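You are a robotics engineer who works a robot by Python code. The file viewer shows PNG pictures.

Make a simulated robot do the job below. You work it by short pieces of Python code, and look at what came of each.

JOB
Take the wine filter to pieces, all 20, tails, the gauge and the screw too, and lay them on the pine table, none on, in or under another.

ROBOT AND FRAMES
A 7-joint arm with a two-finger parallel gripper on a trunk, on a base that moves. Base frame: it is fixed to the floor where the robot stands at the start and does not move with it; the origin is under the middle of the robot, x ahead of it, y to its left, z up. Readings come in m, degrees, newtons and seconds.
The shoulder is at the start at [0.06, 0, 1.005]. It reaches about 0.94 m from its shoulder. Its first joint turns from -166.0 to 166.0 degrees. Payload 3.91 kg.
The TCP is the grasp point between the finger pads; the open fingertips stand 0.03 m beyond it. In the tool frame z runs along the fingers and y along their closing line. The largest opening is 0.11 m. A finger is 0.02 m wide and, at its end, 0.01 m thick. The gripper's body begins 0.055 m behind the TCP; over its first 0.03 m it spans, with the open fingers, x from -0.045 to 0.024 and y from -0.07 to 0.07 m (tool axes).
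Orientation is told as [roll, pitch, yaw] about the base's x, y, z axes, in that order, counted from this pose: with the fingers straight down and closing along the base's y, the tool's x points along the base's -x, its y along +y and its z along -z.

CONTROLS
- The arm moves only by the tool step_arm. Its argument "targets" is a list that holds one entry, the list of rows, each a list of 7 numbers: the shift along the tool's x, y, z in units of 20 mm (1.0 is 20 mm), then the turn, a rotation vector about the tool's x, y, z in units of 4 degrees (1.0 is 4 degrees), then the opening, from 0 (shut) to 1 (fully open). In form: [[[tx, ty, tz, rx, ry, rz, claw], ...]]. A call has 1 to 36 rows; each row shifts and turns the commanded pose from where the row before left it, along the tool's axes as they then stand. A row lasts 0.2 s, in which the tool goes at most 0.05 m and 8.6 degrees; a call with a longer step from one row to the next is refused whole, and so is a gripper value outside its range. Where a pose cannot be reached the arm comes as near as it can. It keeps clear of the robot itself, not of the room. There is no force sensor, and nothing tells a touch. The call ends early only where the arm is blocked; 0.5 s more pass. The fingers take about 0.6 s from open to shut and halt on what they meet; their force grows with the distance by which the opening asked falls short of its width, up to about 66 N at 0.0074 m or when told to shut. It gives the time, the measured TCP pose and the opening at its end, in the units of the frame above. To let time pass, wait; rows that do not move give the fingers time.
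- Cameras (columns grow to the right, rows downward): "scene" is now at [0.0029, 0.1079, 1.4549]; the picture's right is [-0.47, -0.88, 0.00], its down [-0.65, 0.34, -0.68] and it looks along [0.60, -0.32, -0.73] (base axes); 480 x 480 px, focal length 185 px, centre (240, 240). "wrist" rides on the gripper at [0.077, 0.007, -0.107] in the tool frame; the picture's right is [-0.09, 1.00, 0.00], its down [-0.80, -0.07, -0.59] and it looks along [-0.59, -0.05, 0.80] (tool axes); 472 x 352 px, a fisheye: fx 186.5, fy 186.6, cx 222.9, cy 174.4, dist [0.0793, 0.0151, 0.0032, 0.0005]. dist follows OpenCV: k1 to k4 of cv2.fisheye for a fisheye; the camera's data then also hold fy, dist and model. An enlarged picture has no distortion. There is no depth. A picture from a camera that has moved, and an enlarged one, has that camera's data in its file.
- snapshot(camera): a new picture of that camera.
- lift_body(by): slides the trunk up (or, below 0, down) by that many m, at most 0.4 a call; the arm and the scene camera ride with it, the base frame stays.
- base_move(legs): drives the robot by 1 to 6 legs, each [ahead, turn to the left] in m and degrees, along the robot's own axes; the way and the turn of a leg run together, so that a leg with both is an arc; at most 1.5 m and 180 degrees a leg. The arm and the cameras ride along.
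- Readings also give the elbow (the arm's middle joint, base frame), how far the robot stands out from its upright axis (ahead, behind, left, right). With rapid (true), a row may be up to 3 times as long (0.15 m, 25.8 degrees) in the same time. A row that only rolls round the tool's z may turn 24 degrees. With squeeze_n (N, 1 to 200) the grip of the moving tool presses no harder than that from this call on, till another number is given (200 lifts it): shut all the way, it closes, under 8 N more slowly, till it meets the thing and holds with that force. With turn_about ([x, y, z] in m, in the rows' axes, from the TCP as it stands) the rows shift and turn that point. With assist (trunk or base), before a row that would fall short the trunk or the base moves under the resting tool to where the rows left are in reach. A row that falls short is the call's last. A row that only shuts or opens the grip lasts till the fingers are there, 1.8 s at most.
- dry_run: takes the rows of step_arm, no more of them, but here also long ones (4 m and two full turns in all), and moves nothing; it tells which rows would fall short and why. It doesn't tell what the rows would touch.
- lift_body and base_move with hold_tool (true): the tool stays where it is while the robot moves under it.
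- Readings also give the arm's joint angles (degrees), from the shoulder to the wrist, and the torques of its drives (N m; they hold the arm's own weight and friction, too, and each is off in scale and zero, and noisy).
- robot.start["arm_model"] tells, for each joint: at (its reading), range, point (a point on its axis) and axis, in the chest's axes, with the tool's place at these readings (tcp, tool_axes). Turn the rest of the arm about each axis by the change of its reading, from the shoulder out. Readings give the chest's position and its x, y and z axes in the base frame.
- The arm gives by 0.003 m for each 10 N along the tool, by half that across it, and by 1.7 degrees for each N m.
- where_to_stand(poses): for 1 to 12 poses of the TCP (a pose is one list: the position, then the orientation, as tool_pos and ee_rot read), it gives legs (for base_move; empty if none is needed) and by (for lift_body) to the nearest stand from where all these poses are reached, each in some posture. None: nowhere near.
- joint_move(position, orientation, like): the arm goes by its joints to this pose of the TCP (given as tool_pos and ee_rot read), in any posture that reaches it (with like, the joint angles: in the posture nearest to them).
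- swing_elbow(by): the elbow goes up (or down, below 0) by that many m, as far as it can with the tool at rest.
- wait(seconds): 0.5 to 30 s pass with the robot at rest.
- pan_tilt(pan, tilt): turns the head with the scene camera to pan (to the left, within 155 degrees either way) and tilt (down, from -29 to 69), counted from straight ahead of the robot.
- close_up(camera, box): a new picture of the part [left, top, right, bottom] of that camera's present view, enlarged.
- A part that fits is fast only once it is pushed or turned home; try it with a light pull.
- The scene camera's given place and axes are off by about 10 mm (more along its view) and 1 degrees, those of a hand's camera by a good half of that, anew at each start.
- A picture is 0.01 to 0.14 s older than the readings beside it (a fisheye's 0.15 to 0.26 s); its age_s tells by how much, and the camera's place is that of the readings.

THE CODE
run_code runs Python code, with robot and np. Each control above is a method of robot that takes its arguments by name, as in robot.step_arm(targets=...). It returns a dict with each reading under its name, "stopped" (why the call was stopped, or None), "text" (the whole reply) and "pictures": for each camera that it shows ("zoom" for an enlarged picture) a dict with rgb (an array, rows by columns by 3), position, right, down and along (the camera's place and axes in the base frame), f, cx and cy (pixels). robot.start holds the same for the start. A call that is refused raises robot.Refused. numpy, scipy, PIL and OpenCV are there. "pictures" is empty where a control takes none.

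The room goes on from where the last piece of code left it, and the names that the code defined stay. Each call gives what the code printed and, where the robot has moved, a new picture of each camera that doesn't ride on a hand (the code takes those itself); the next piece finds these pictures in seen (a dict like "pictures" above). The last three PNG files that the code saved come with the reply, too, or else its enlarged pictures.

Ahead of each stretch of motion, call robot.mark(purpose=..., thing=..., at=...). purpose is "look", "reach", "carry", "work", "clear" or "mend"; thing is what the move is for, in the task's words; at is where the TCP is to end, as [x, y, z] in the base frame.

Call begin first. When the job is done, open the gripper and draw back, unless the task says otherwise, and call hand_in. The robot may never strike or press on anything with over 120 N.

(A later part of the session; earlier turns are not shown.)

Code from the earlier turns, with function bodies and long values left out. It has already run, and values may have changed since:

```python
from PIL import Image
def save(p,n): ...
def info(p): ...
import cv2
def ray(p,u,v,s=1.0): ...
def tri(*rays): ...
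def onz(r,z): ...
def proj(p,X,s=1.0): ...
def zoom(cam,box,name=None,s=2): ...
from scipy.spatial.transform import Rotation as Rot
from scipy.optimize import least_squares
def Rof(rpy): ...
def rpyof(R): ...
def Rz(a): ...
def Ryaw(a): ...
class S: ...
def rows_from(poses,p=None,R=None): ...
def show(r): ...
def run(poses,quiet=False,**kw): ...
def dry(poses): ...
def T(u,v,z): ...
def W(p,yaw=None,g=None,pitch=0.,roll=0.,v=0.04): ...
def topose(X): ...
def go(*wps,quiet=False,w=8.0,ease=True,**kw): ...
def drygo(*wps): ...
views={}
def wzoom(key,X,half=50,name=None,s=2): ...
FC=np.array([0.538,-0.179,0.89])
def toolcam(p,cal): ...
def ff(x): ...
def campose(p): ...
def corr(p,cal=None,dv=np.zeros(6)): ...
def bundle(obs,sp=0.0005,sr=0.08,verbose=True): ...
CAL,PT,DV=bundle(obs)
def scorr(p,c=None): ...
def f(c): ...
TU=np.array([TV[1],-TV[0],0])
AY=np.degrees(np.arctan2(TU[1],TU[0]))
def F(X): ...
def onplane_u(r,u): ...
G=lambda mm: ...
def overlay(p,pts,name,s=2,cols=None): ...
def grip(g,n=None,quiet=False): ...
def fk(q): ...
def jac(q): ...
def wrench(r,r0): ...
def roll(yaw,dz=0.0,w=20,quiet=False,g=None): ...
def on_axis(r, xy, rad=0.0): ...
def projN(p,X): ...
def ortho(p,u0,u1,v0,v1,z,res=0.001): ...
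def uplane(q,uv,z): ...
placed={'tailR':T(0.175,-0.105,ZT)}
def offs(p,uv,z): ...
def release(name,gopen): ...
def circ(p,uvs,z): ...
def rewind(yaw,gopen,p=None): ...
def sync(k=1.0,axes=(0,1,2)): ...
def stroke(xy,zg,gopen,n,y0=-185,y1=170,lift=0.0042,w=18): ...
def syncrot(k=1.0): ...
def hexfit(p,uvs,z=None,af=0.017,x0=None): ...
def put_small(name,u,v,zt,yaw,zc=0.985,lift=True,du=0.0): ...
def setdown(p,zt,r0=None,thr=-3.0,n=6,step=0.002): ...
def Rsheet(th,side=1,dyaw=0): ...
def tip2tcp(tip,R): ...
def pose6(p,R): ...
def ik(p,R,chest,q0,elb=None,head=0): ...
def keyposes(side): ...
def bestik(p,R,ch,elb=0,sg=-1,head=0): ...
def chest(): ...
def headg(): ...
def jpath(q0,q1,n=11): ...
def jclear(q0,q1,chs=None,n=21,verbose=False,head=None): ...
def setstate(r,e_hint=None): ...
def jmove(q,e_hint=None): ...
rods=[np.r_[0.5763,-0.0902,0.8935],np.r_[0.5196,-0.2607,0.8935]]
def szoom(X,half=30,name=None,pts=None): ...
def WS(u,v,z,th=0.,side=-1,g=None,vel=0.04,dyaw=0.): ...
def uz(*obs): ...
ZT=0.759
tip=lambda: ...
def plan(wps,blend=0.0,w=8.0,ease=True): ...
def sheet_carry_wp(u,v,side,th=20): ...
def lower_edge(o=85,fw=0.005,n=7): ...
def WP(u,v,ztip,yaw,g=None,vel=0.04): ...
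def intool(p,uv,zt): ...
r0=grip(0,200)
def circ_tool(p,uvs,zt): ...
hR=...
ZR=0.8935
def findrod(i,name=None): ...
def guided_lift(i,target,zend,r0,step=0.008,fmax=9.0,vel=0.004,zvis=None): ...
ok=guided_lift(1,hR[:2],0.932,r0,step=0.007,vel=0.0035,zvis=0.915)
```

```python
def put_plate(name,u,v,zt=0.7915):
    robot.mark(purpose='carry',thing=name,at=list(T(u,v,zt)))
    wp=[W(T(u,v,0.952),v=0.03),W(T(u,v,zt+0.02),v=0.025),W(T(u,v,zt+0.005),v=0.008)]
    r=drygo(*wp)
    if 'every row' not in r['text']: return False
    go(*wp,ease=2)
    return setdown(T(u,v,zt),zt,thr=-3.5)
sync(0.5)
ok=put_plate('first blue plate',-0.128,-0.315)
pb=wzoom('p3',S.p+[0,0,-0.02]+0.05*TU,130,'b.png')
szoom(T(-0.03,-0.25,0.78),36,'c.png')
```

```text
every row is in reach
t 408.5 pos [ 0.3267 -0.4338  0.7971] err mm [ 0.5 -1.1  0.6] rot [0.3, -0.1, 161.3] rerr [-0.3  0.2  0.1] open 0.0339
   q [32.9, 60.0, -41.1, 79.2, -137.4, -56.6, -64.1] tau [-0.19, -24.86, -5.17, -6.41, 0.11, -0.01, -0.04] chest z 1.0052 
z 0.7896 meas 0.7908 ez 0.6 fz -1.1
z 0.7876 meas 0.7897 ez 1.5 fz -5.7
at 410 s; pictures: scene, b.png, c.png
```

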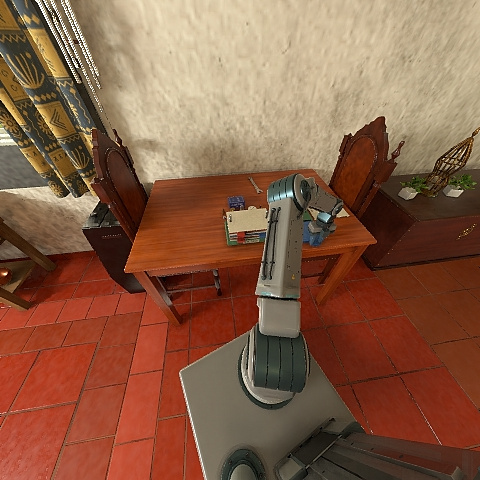

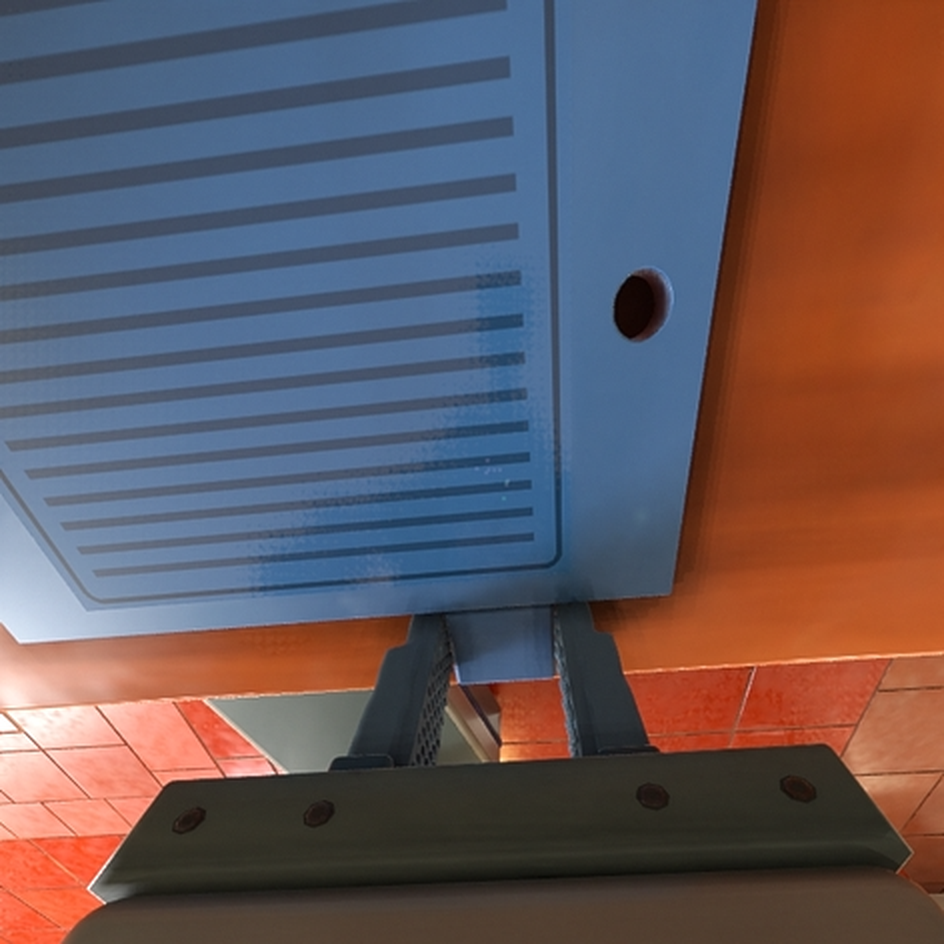

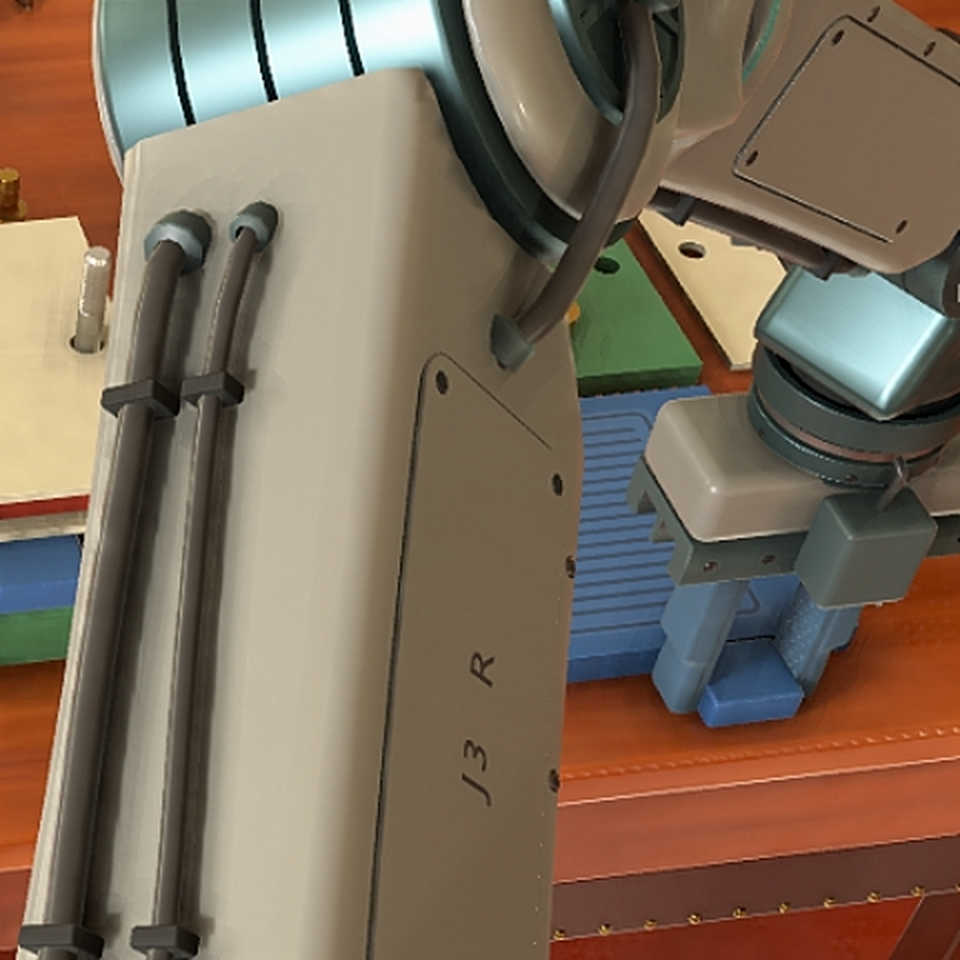

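```python
placed['plate1']=T(-0.047,-0.262,ZT)
def to_sheet(name,zc,o=21.5,side=-1):
    t0=tip();sg=np.sign(t0[1])
    ym=(S.e[2]+AY-side*90)/2;em=[side*45,0,ym]
    wp=[W(S.p+[0,0,0.05],v=0.022),W(tip2tcp(T(-0.108,t0[1]*0.45,0.895),Rof(em)),ym,G(o),roll=em[0]),WS(-0.095,0,max(zc+0.02,0.87),0,side),WS(-0.095,0,zc,0,side,vel=0.012)]
    r=drygo(*wp)
    if 'every row' not in r['text']: return False
    robot.mark(purpose='reach',thing=name,at=list(wp[-1]['p']))
    go(*wp)
    return True
release('first blue plate',50)
if to_sheet('second filter sheet',0.8552):
    p=wzoom('h2',T(-0.078,0,0.848),45,'a.png')
    print('tips',F(p['tp']+0.03*p['tR'][:,2]),F(campose(p)[0]+0.03*p['tR'][:,2]))
    Image.fromarray(p['full']['rgb']).resize((944,704),Image.LANCZOS).save('c.png')
```

```text
every row is in reach
t 415.1 pos [ 0.4307 -0.135   0.856 ] err mm [0.3 0.4 0.8] rot [-89.9, 0.3, 71.2] rerr [-0.3  0.2 -0. ] open 0.0213
   q [26.2, 52.8, -4.2, 139.7, -9.9, -102.7, -89.2] tau [0.53, -16.91, -0.31, -0.81, -0.06, -1.11, -0.03] chest z 1.0052 
tips [-0.0948  0.0004  0.8559] [-0.0958  0.0003  0.8548]
at 415 s; pictures: scene, a.png, c.png
```

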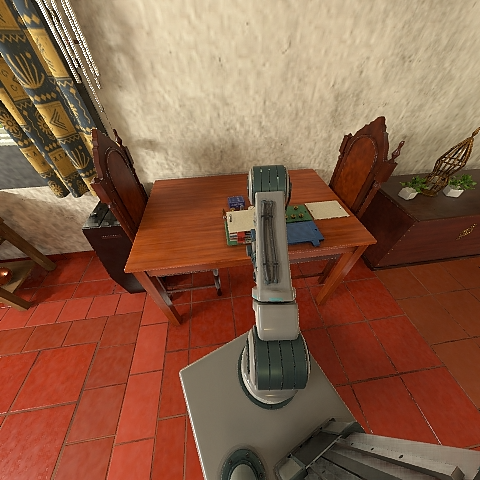

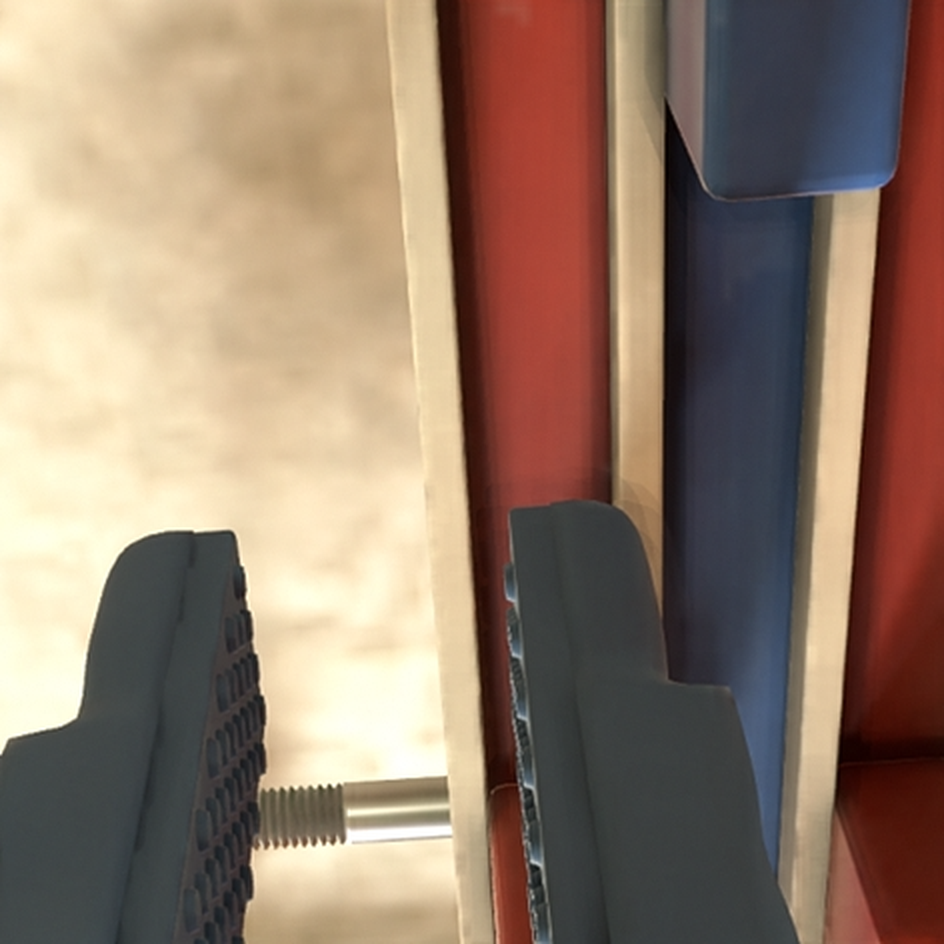

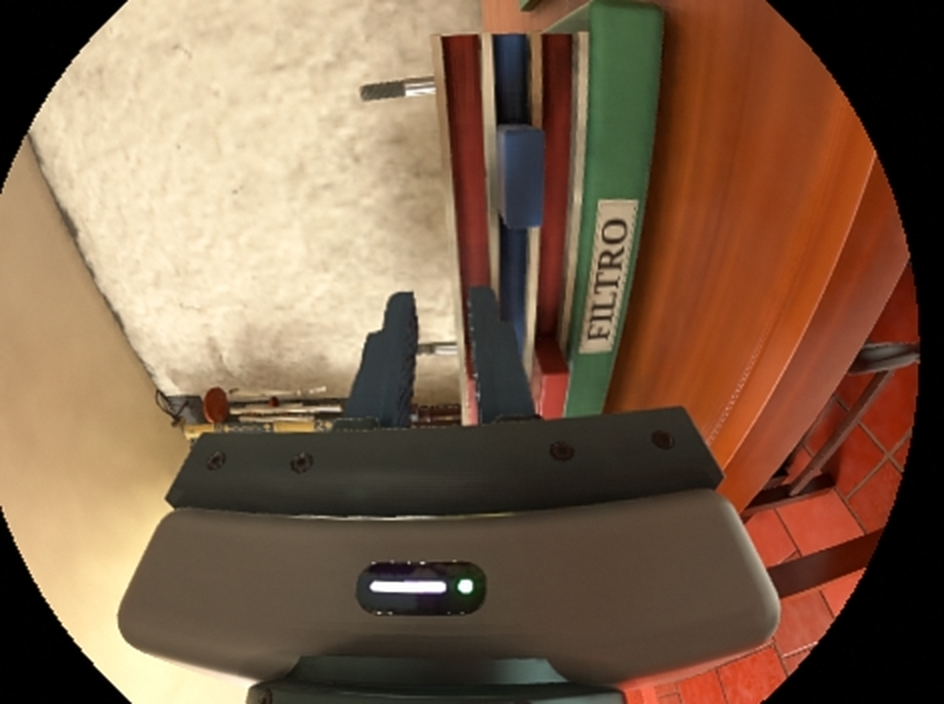

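```python
def gapdz(p,uv):
    u_tip=F(p['tp']+0.03*p['tR'][:,2])[0]
    X=intool(p,uv,0.03+(-0.078-u_tip));want=S.last['opening']/2-0.0016
    return want-X[1]
dz=gapdz(views['h2'],(471,520));print(dz)
def insert(dz):
    r0=S.last;u_tip=0.5*(F(np.array(r0['tool_pos'])+0.03*S.R[:,2])[0]+tip()[0]);du=-0.0712-u_tip
    r=go(W(S.p+[0,0,dz]+0.008*TU,v=0.008),W(S.p+[0,0,dz]+du*TU,v=0.005));print(wrench(r,r0))
insert(dz)
p=wzoom('h3',T(-0.075,0,0.848),30,'a.png')
r0=grip(0,200)
pr=wzoom('rR',rods[1]+[0,0,-0.015],22,'b.png')
```

```text
0.0009010417809400904
t 416.6 pos [ 0.4537 -0.1416  0.8551] err mm [ 0.8  1.4 -1. ] rot [-89.8, 0.3, 71.3] rerr [-0.2  0.3  0.1] open 0.0213
   q [25.8, 52.4, -4.0, 136.1, -9.2, -98.7, -88.5] tau [0.02, -18.4, -0.15, -1.21, 0.04, -1.03, -0.05] chest z 1.0052 
[ 2.2298  0.3781  1.3704  0.0868  0.3167 -0.3206]
t 417.4 pos [ 0.4537 -0.1417  0.8555] err mm [ 0.8  1.3 -0.6] rot [-89.8, 0.2, 71.3] rerr [-0.1  0.3  0.1] open 0.0024
   q [25.7, 52.3, -4.0, 136.1, -9.2, -98.5, -88.5] tau [0.01, -18.6, -0.24, -1.16, -0.06, -1.15, -0.05] chest z 1.0052
at 417 s; pictures: scene, a.png, b.png
```

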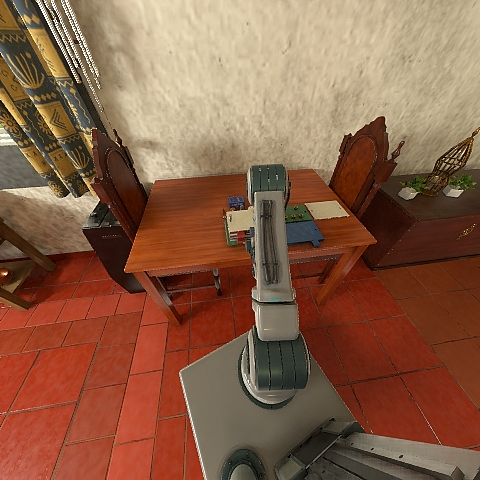

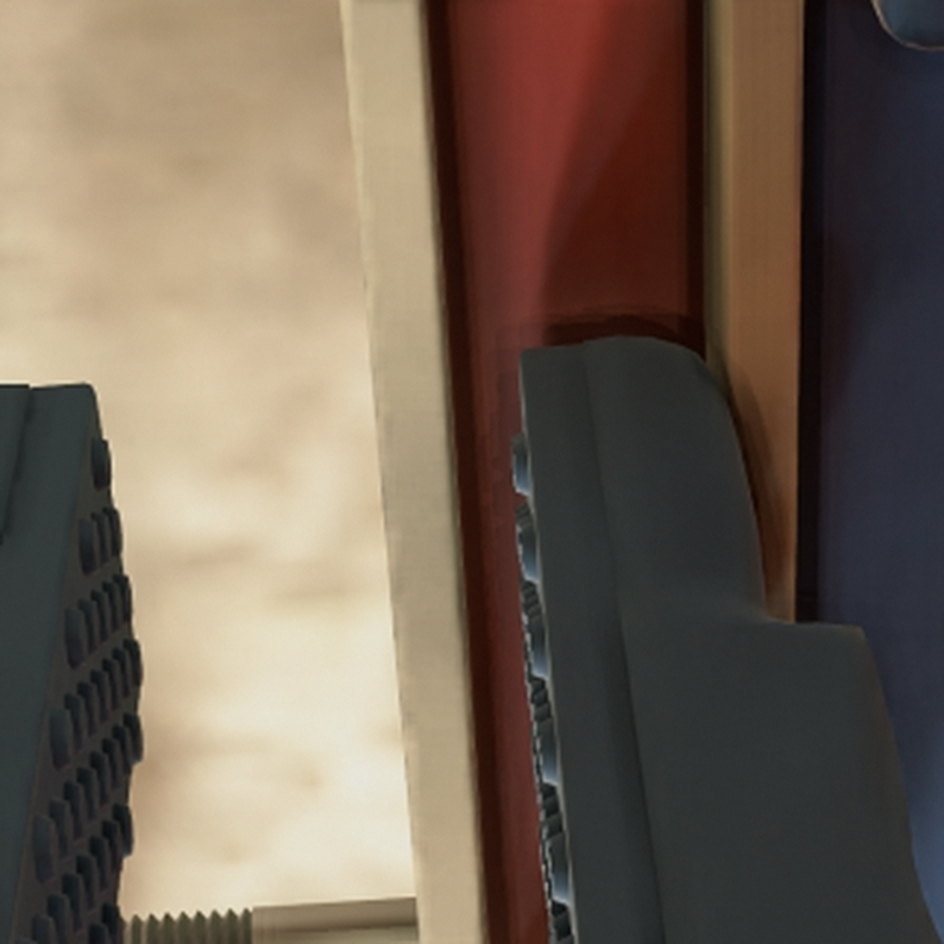

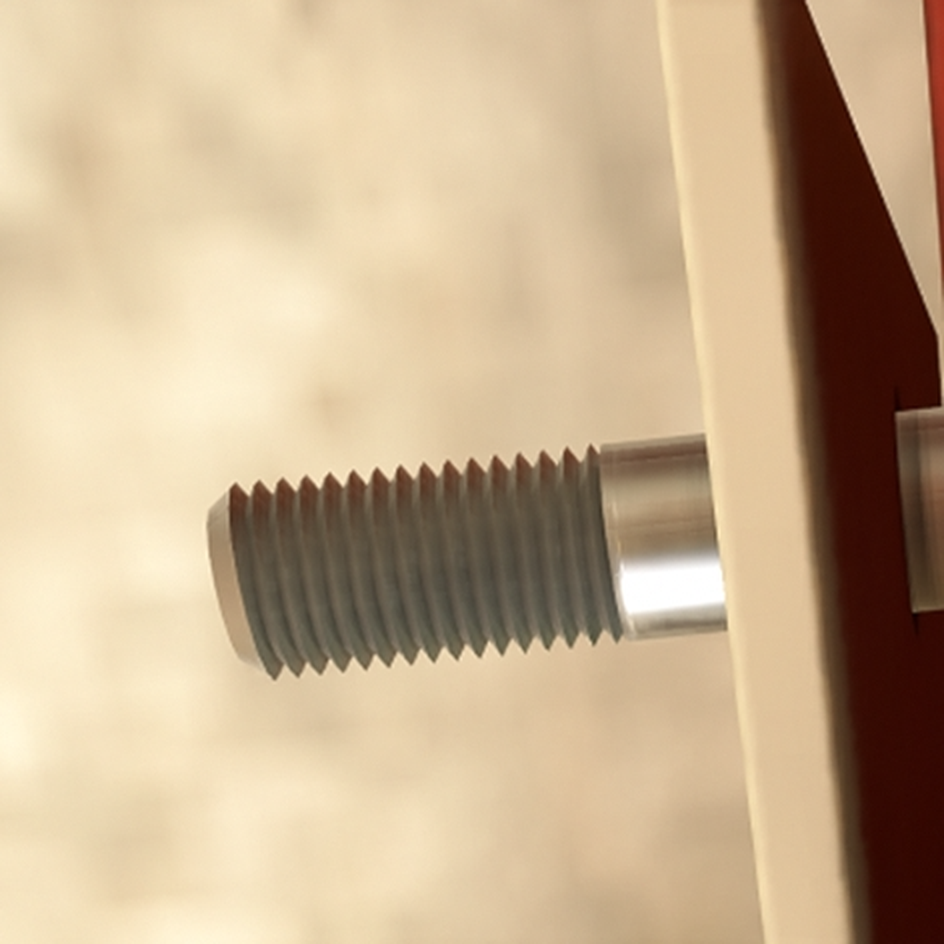

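```python
def rodx_side(i=1):
    w=robot.snapshot(camera='wrist')['pictures']['wrist'];tp=np.array(S.last['tool_pos']);w['tp']=tp
    Xc=rods[i]+[0,0,-0.012];c=proj(corr(w),Xc);h=22
    p=zoom('wrist',[c[0]-h,max(c[1]-h,0),c[0]+h,max(c[1]-h,0)+2*h]);q=toolcam(p,CAL)
    tR=Rof(S.last['ee_rot']);xs=np.arange(-0.011,0.011,0.0001);out=[]
    for z in np.arange(0.872,0.8905,0.00025):
        Xt=tR.T@(np.r_[rods[i][:2],z]-tp)
        if -0.005<Xt[1]<0.009: continue
        X=np.stack([Xt[0]+xs,np.full_like(xs,Xt[1]),np.full_like(xs,RD)],1)
        a,b=projN(q,X)
        if a.min()<1 or b.min()<1 or a.max()>470 or b.max()>470: continue
        g=cv2.remap(p['rgb'].astype('f4').mean(2),a[None].astype('f4'),b[None].astype('f4'),cv2.INTER_LINEAR)[0]
        bg=np.linspace(np.median(g[:20]),np.median(g[-20:]),len(g));idx=np.where(g<0.78*bg)[0]
        if len(idx)>20:
            wd=xs[idx[-1]]-xs[idx[0]]
            if 0.0078<wd<0.0108: out.append(Xt[0]+(xs[idx[-1]]+xs[idx[0]])/2)
    return (np.mean(out),len(out)) if len(out)>=8 else (None,len(out))
RD=0.1012
def sheet_lift(r0,step=0.011,vel=0.0035,x0=None):
    if x0 is None: x0,n=rodx_side();print('ref',x0,n)
    while S.p[2]<0.9025:
        d=np.zeros(3);x,n=rodx_side()
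        if x is not None and x0 is not None and S.p[2]<0.897: d=S.R[:,0]*np.clip(0.8*(x-x0),-0.001,0.001)
        r=go(W(S.p+d+[0,0,min(step,0.903-S.p[2])],v=vel),quiet=True);w_=wrench(r,r0)
        print('z',round(S.p[2],4),'err',np.round((F(np.array(r['tool_pos']))-F(S.p))*1000,1),'rod',None if x is None else round((x-x0)*1000,2),n,'F',np.round(w_[:3],1),r['ee_rot'],r['opening'])
        if abs(r['opening']-r0['opening'])>0.0009: return False
    r=go(W([S.p[0],S.p[1],0.922],v=0.008),quiet=True)
    return abs(r['opening']-r0['opening'])<0.0009
print(rodx_side())
robot.mark(purpose='carry',thing='second filter sheet',at=list(T(0.18,0.43,0.82)))
ok=sheet_lift(r0);print(ok)
p=wzoom('h4',S.p+0.04*S.R[:,2],75)
Image.fromarray(p['full']['rgb']).resize((944,704),Image.LANCZOS).save('c.png')
```

```text
(np.float64(0.0900677061085352), 74)
ref 0.09006838178421088 74
z 0.8671 err [ 0.9 -0.3 -0.2] rod -0.0 74 F [ 0.8 -0.5 -0.8] [-89.8, 0.2, 71.3] 0.0024
z 0.8781 err [-0.7 -0.1  1. ] rod -0.28 62 F [ 0.9 -0.2 -0.8] [-89.8, 0.2, 71.3] 0.0024
z 0.8891 err [-0.4  0.1 -0.6] rod -0.5 13 F [ 2.3 -0.5 -0.5] [-89.8, 0.2, 71.3] 0.0024
z 0.9001 err [0.2 1.2 0.5] rod 0.1 30 F [ 2.  -0.2 -1.7] [-89.8, 0.2, 71.3] 0.0024
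z 0.903 err [-0.  -0.3 -0.5] rod 1.09 74 F [ 1.6 -1.5 -1.7] [-89.8, 0.2, 71.3] 0.0024
True
at 424 s; pictures: scene, c.png
```

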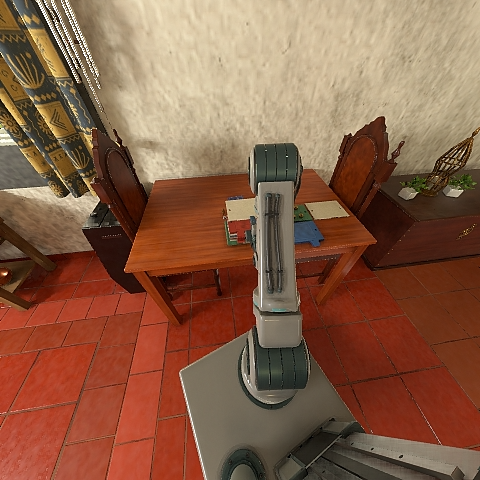

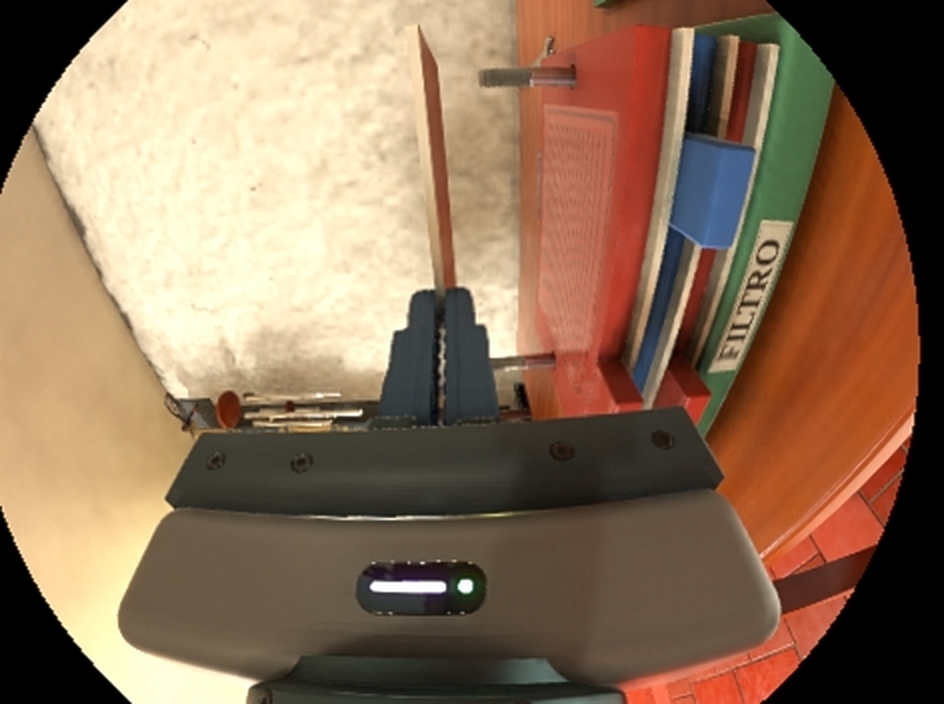

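```python
sync(0.5);syncrot(0.5)
wp=sheet_carry_wp(0.214,0.435,-1)
r=drygo(*wp,WS(0.221,0.435,0.812,20,-1))
if 'every row' in r['text']:
    go(*wp,ease=2)
    p=wzoom('h4',S.p+0.06*S.R[:,2],110,'b.png')
    szoom(T(0.22,0.40,0.78),36,'c.png')
```

```text
every row is in reach
t 429.8 pos [0.864  0.1783 0.8237] err mm [-0.6  1.8  1.5] rot [-70.2, 0.0, 71.4] rerr [-0.1 -0.2  0.2] open 0.0024
   q [-7.9, 83.8, 18.5, 33.3, 68.5, -35.4, -163.9] tau [0.55, -28.57, 1.45, -8.43, -0.5, -0.32, -0.15] chest z 1.0026
at 430 s; pictures: scene, b.png, c.png
```

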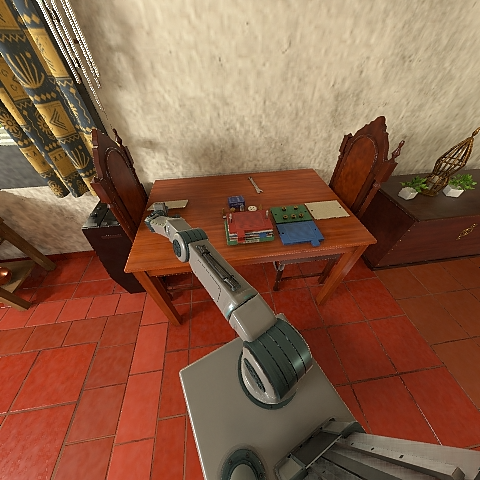

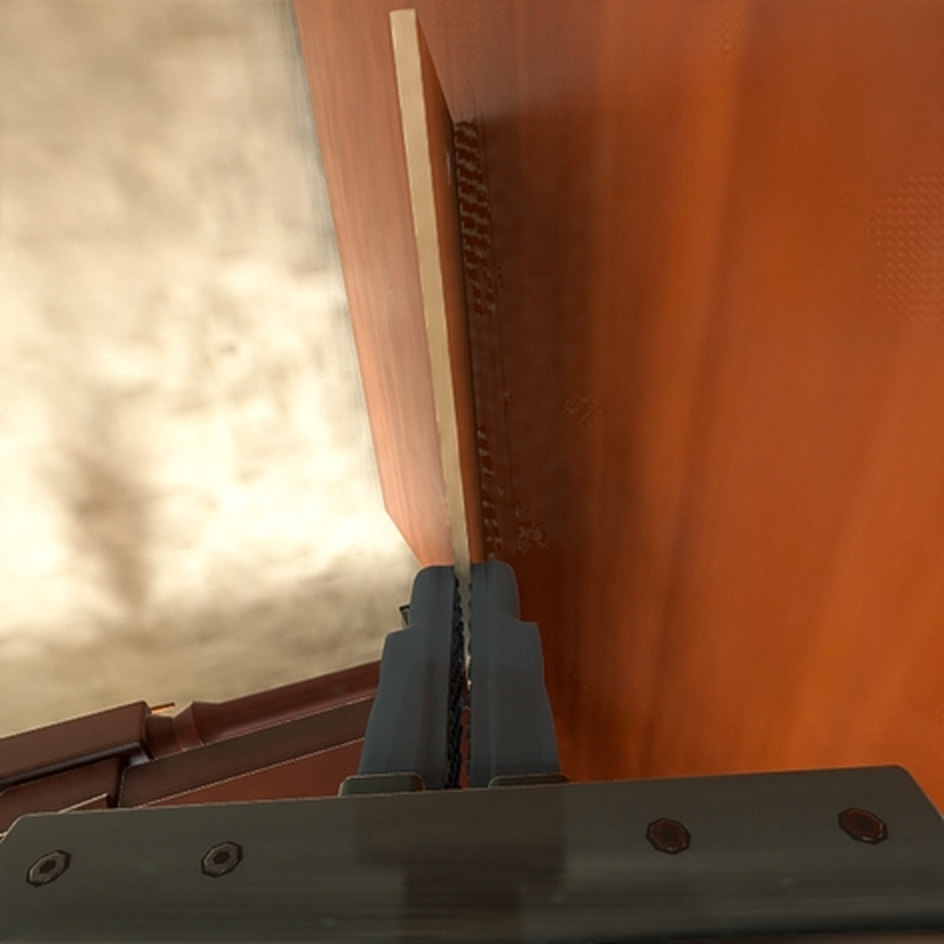

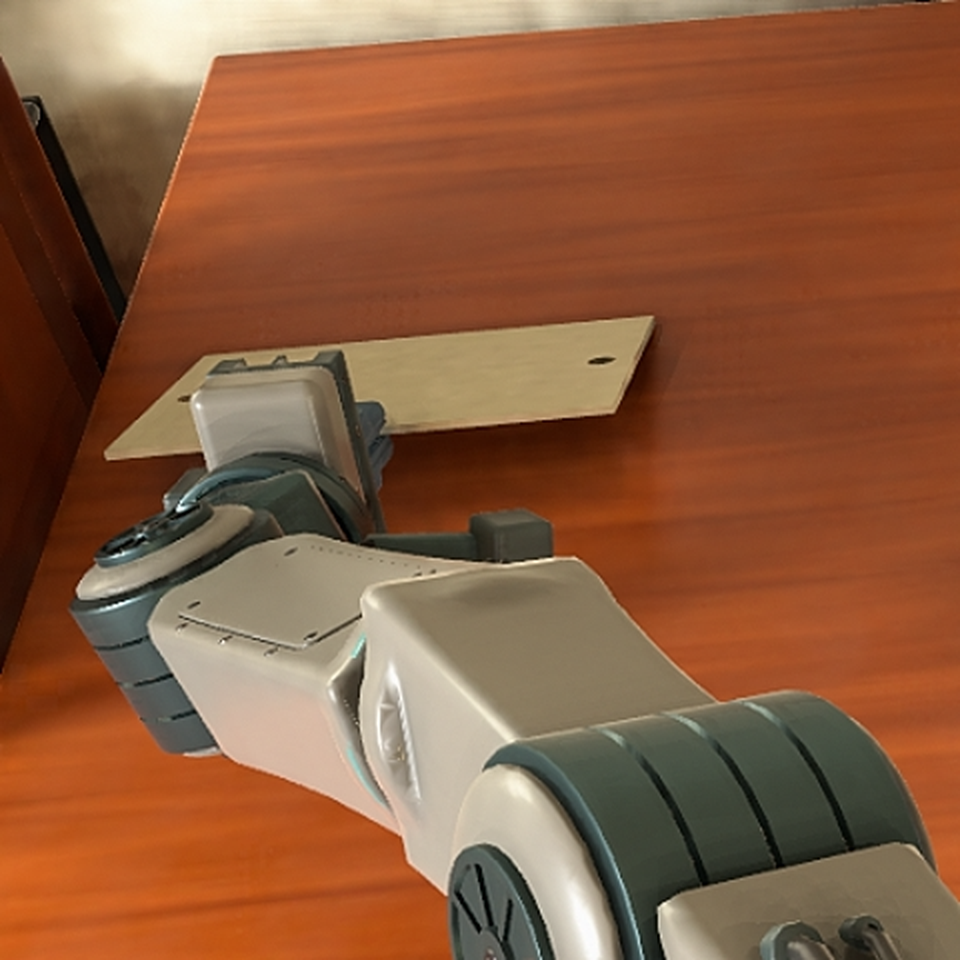

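```python
go(W(S.p+0.005*TU+[0,0,-0.002],v=0.004),quiet=True)
r0=S.last
r=lower_edge(84,0.0,n=7);print(wrench(r,r0))
p=wzoom('h4',S.p+0.03*S.R[:,2]+[0,0,-0.04],60,'b.png')
```

```text
t 433.6 pos [0.8679 0.1773 0.819 ] err mm [-1.5  2.4 -1.2] rot [-70.0, 0.1, 71.2] rerr [-0.1  0.  -0. ] open 0.0838
   q [-8.1, 86.0, 19.6, 28.9, 70.7, -34.9, -167.8] tau [0.31, -28.92, 1.18, -8.7, -0.62, -0.19, -0.06] chest z 1.0026 
[-3.7457 -1.3562  1.3269  0.2065 -0.0078  0.4663]
at 434 s; pictures: scene, b.png
```

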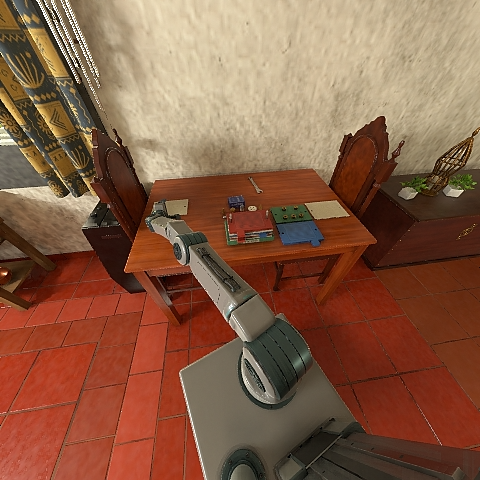

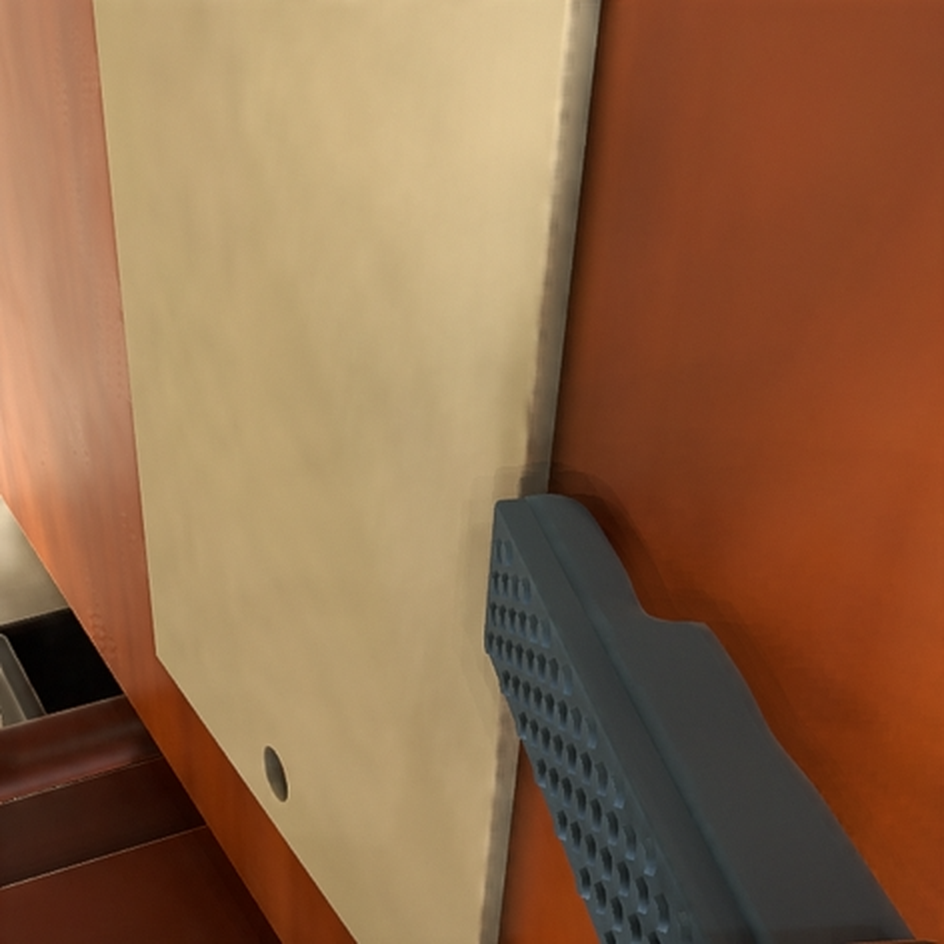

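```python
X=onz(ray(corr(views['h4']),560,350,2),ZT);print('near edge',F(X),'tips',tip())
placed['sheet2']=T(F(X)[0]+0.078,0.435,ZT)
sync(0.5);t0=tip()
robot.mark(purpose='clear',thing='second filter sheet',at=list(T(t0[0]-0.06,t0[1]-0.03,0.90)))
go(WS(t0[0]-0.015,t0[1],t0[2]+0.004,20,-1,vel=0.012),WS(t0[0]-0.06,t0[1]-0.03,0.90,22,-1,g=G(50)))
def plate_q(v,ztip,q3=30):
    p=T(-0.0835,v,ztip+0.03);R=Rof([0,0,AY+180])
    return ik(p,R,chest(),np.array([40,35,q3,100,-20,55,-145.]),elb=q3,head=headg())
for q3 in (15,30,45):
  for zt_ in (0.93,0.96):
    q,e=plate_q(0.0523,zt_,q3);print(np.round(q),round(e,2),jclear(S.last['joint angles'],q))
```

```text
near edge [0.2083 0.412  0.759 ] tips [0.219 0.435 0.81 ]
t 435.1 pos [0.802  0.1662 0.912 ] err mm [-0.5 -0.7  0.8] rot [-68.1, 0.2, 71.3] rerr [-0.2 -0.   0.1] open 0.0499
   q [-3.5, 60.7, 18.4, 66.7, 63.4, -39.8, -151.9] tau [0.15, -26.01, 2.3, -8.26, -0.54, -0.56, -0.1] chest z 1.0022 
[  34.   29.   19.   94.  -11.   58. -172.] 0.16 (np.float64(0.016), np.float64(0.863))
[  35.   27.   21.   92.  -11.   62. -172.] 0.25 (np.float64(0.043), np.float64(0.863))
[  42.   31.   30.   94.  -17.   59. -167.] 0.0 (np.float64(0.018), np.float64(0.863))
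[  41.   29.   30.   92.  -16.   63. -168.] 0.0 (np.float64(0.044), np.float64(0.863))
[  51.   35.   45.   94.  -27.   62. -159.] 0.0 (np.float64(0.019), np.float64(0.863))
[  51.   33.   45.   92.  -25.   66. -161.] 0.0 (np.float64(0.044), np.float64(0.863))
at 435 s; pictures: scene
```

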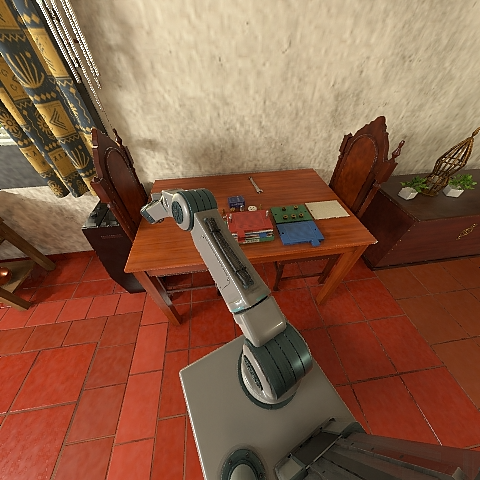

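```python
def plate_q(v,ztip,q3=55,u=-0.0835):
    p=T(u,v,ztip+0.03);R=Rof([0,0,AY+180])
    return ik(p,R,chest(),np.array([50,40,q3,100,145,-60,26.]),elb=q3,head=headg())
for q3 in (50,60):
  for zt_ in (0.93,0.95):
    q,e=plate_q(0.0523,zt_,q3);print(np.round(q),round(e,2),jclear(S.last['joint angles'],q))
q,e=plate_q(0.0523,0.94,55);jclear(S.last['joint angles'],q,verbose=True)
print(plate_q(-0.443,0.762,55,-0.128))
```

```text
[ 54.  37.  50.  95. 149. -63.  24.] 0.0 (np.float64(0.0), np.float64(0.863))
[ 54.  35.  50.  93. 151. -66.  22.] 0.0 (np.float64(0.001), np.float64(0.863))
[ 60.  42.  60.  95. 141. -67.  29.] 0.0 (np.float64(0.0), np.float64(0.863))
[ 60.  40.  60.  93. 144. -69.  28.] 0.0 (np.float64(0.0), np.float64(0.863))
[0.157 0.407 0.901] [ 0.88 -0.29 -0.37]
[0.162 0.339 0.9  ] [ 0.8  -0.39 -0.45]
[0.157 0.276 0.898] [ 0.71 -0.46 -0.54]
[0.142 0.221 0.896] [ 0.6  -0.49 -0.63]
[0.121 0.173 0.895] [ 0.49 -0.49 -0.72]
[0.093 0.134 0.896] [ 0.39 -0.46 -0.8 ]
[0.062 0.103 0.899] [ 0.29 -0.4  -0.87]
[0.027 0.08  0.905] [ 0.2  -0.33 -0.92]
[-0.009  0.065  0.914] [ 0.12 -0.23 -0.97]
[-0.046  0.056  0.926] [ 0.05 -0.12 -0.99]
[-0.083  0.052  0.94 ] [ 0.  0. -1.]
(array([ 84.6584,  76.2785,  55.    ,  49.6558, 124.2329, -74.269 ,
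       -24.8441]), np.float64(3.800192655690819e-13))
at 435 s; pictures: none, as the robot has not moved
```

```python
def Rtp(th,phi): return Rsheet(th,-1)@Rot.from_euler('z',phi,degrees=True).as_matrix()
def tp_path(keys,vel=0.04,w=8.0,wr=8.0):
    # keys: (u,v,z of the tips, pitch, roll about the tool axis, opening mm[, speed])
    K=np.array([k[:6] for k in keys],float);V=[k[6] if len(k)>6 else vel for k in keys]
    D=np.diff(K,axis=0)
    N=[max(np.linalg.norm(d[:3])/V[i+1],np.hypot(d[3]/w,d[4]/wr),0.5) for i,d in enumerate(D)]
    t=np.r_[0,np.cumsum(N)];n=int(np.ceil(t[-1]));tt=np.linspace(0,t[-1],n*20+1)
    X=np.stack([np.interp(tt,t,K[:,k]) for k in range(6)],1);k=20
    X=np.vstack([np.repeat(X[:1],k,0),X,np.repeat(X[-1:],k,0)])
    X=np.stack([np.convolve(X[:,j],np.ones(k+1)/(k+1),'valid') for j in range(6)],1)[20::20];X[-1]=K[-1]
    return [(tip2tcp(T(*x[:3]),Rtp(x[3],x[4])),Rtp(x[3],x[4]),G(x[5])) for x in X]
def drytp(P):
    if len(P)>36: P=[P[i] for i in np.linspace(0,len(P)-1,36).astype(int)]
    return 'every row' in dry(P)['text']
t0=tip()
P=tp_path([(t0[0],t0[1],t0[2],22,0,50),(0.0,0.21,0.95,62,150,50),(-0.0835,0.06,0.935,90,270,48),(-0.0835,0.0523,0.87,90,270,48,0.025)],wr=16)
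print(len(P))
extra=[(T(-0.0835,0.0523,0.8632),Rtp(90,270),0.3),(T(-0.0835,0.0523,0.95),Rtp(90,270),0.3),(T(-0.128,-0.2,0.95),Rtp(90,270),0.3),(T(-0.128,-0.443,0.95),Rtp(90,270),0.3),(T(-0.128,-0.443,0.79),Rtp(90,270),0.3)]
drytp(P+extra)
```

```text
23
every row is in reach
at 435 s; pictures: scene
```

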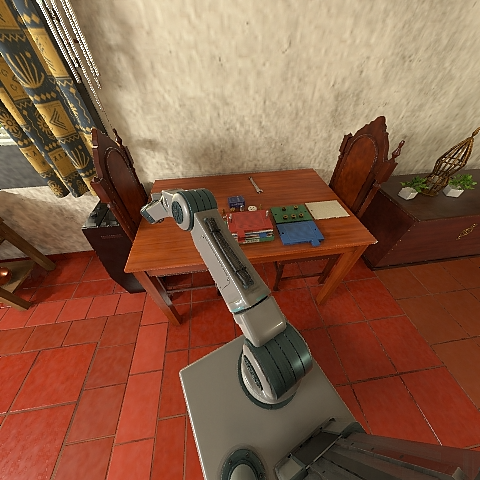

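```python
import inspect
print(len(P),F(P[0][0]),F(P[-1][0]),np.round(P[-1][1],2),P[-1][2]*110)
robot.mark(purpose='reach',thing='red plate (upper)',at=list(T(-0.0835,0.0523,0.8632)))
r=run(P,rapid=True);S.e=np.array([0,0,AY-180.]);print(np.abs(Rof(S.e)-S.R).max())
p=wzoom('p2a',T(-0.07,0.06,0.845),70,'a.png')
overlay(corr(p),[T(-0.1,0.0523+s*0.0175,0.845) for s in(-1,1)]+[T(-0.0705,0.0523+s*0.0175,0.845) for s in(-1,1)]+[rods[0]],'a.png')
Image.fromarray(p['full']['rgb']).resize((944,704)).save('b.png')
```

```text
23 [0.1232 0.3969 0.9144] [-0.0835  0.0523  0.9   ] [[ 0.95 -0.32  0.  ]
 [-0.32 -0.95  0.  ]
 [ 0.    0.   -1.  ]] 48.0
t 440.0 pos [ 0.4859 -0.0992  0.9005] err mm [-0.6  0.   0.5] rot [0.2, -0.2, 161.4] rerr [-0.1  0.3  0.2] open 0.048
   q [51.5, 41.0, 45.7, 97.5, 145.5, -56.7, 26.0] tau [0.65, -18.96, 4.65, -6.4, -0.01, 0.12, -0.08] chest z 1.003 
2.220446049250313e-16
at 440 s; pictures: scene, a.png, b.png
```

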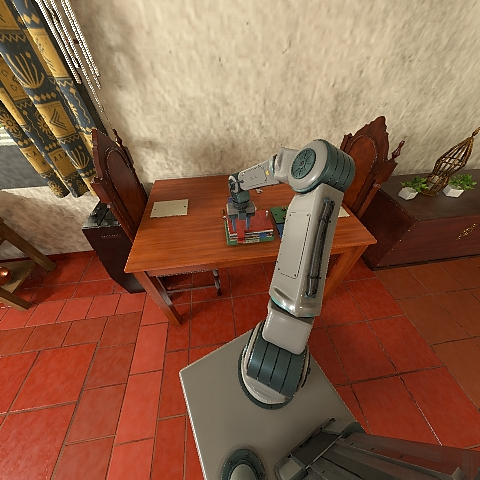

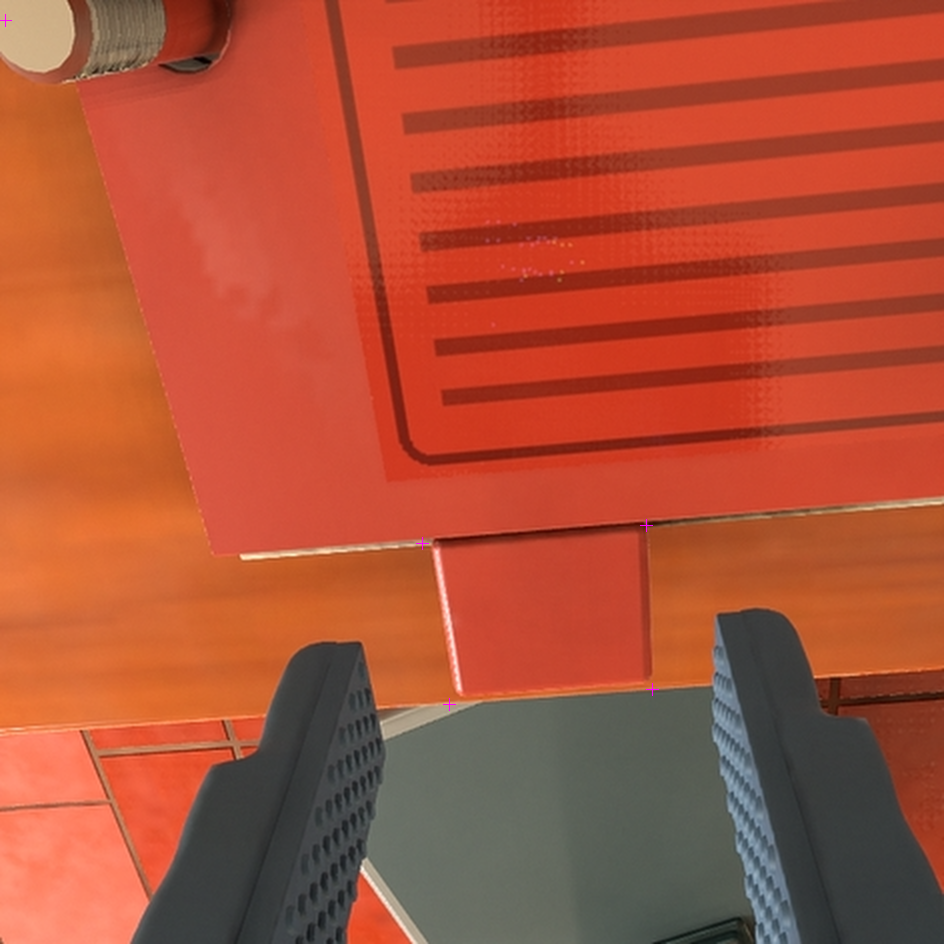

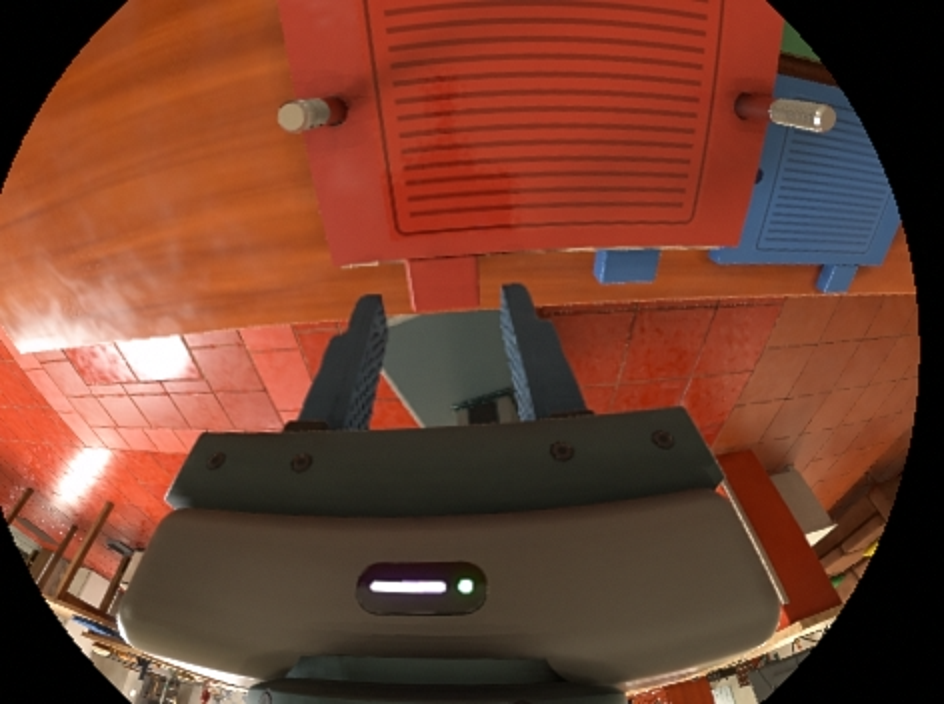

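```python
q=corr(p)
for uv in [(434,540),(647,527),(458,695),(651,682),(214,554),(943,499)]:
    print(uv,np.round(F(onz(ray(q,*uv,2),0.845)),4))
for i in (0,1):
    b=findrod(i);print(i,b)
    tp=np.array(S.last['tool_pos']);print(np.round(F(tp+Rof(S.last['ee_rot'])@np.r_[b[1][:2],tp[2]-ZR]),4),np.round(F(rods[i]),4))
```

```text
(434, 540) [-0.0701  0.0679  0.845 ]
(647, 527) [-0.0708  0.0347  0.845 ]
(458, 695) [-0.0984  0.068   0.845 ]
(651, 682) [-0.0986  0.0349  0.845 ]
(214, 554) [-0.0695  0.1027  0.845 ]
(943, 499) [-0.0702 -0.0105  0.845 ]
0 (np.float64(0.00010534116046400937), array([ 0.0819, -0.0357,  0.0037]))
[-0.0023  0.0881  0.8931] [-0.0014  0.0897  0.8935]
1 (np.float64(0.0006853025431958569), array([0.0817, 0.1372, 0.0035]))
[-0.002  -0.0849  0.8937] [-0.0002 -0.09    0.8935]
at 440 s; pictures: 596_zoom.png, 598_zoom.png
```

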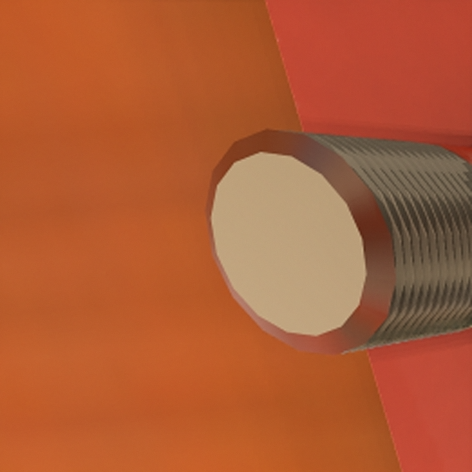

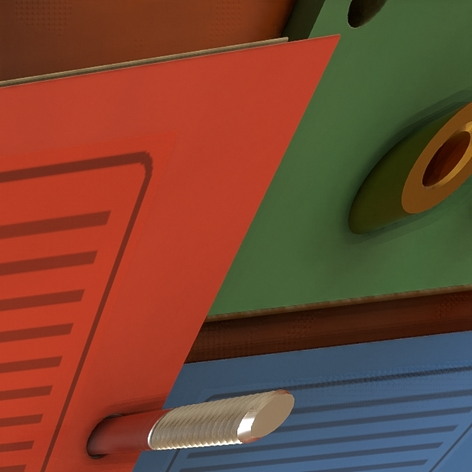

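```python
p1=wzoom('c1',T(-0.07,-0.105,0.845),30,'a.png')
p2=wzoom('c2',T(-0.035,0.097,0.845),55,'b.png')
p3=wzoom('c3',T(-0.0,-0.09,0.87),35,'c.png')
```

```text
at 440 s; pictures: a.png, b.png, c.png
```

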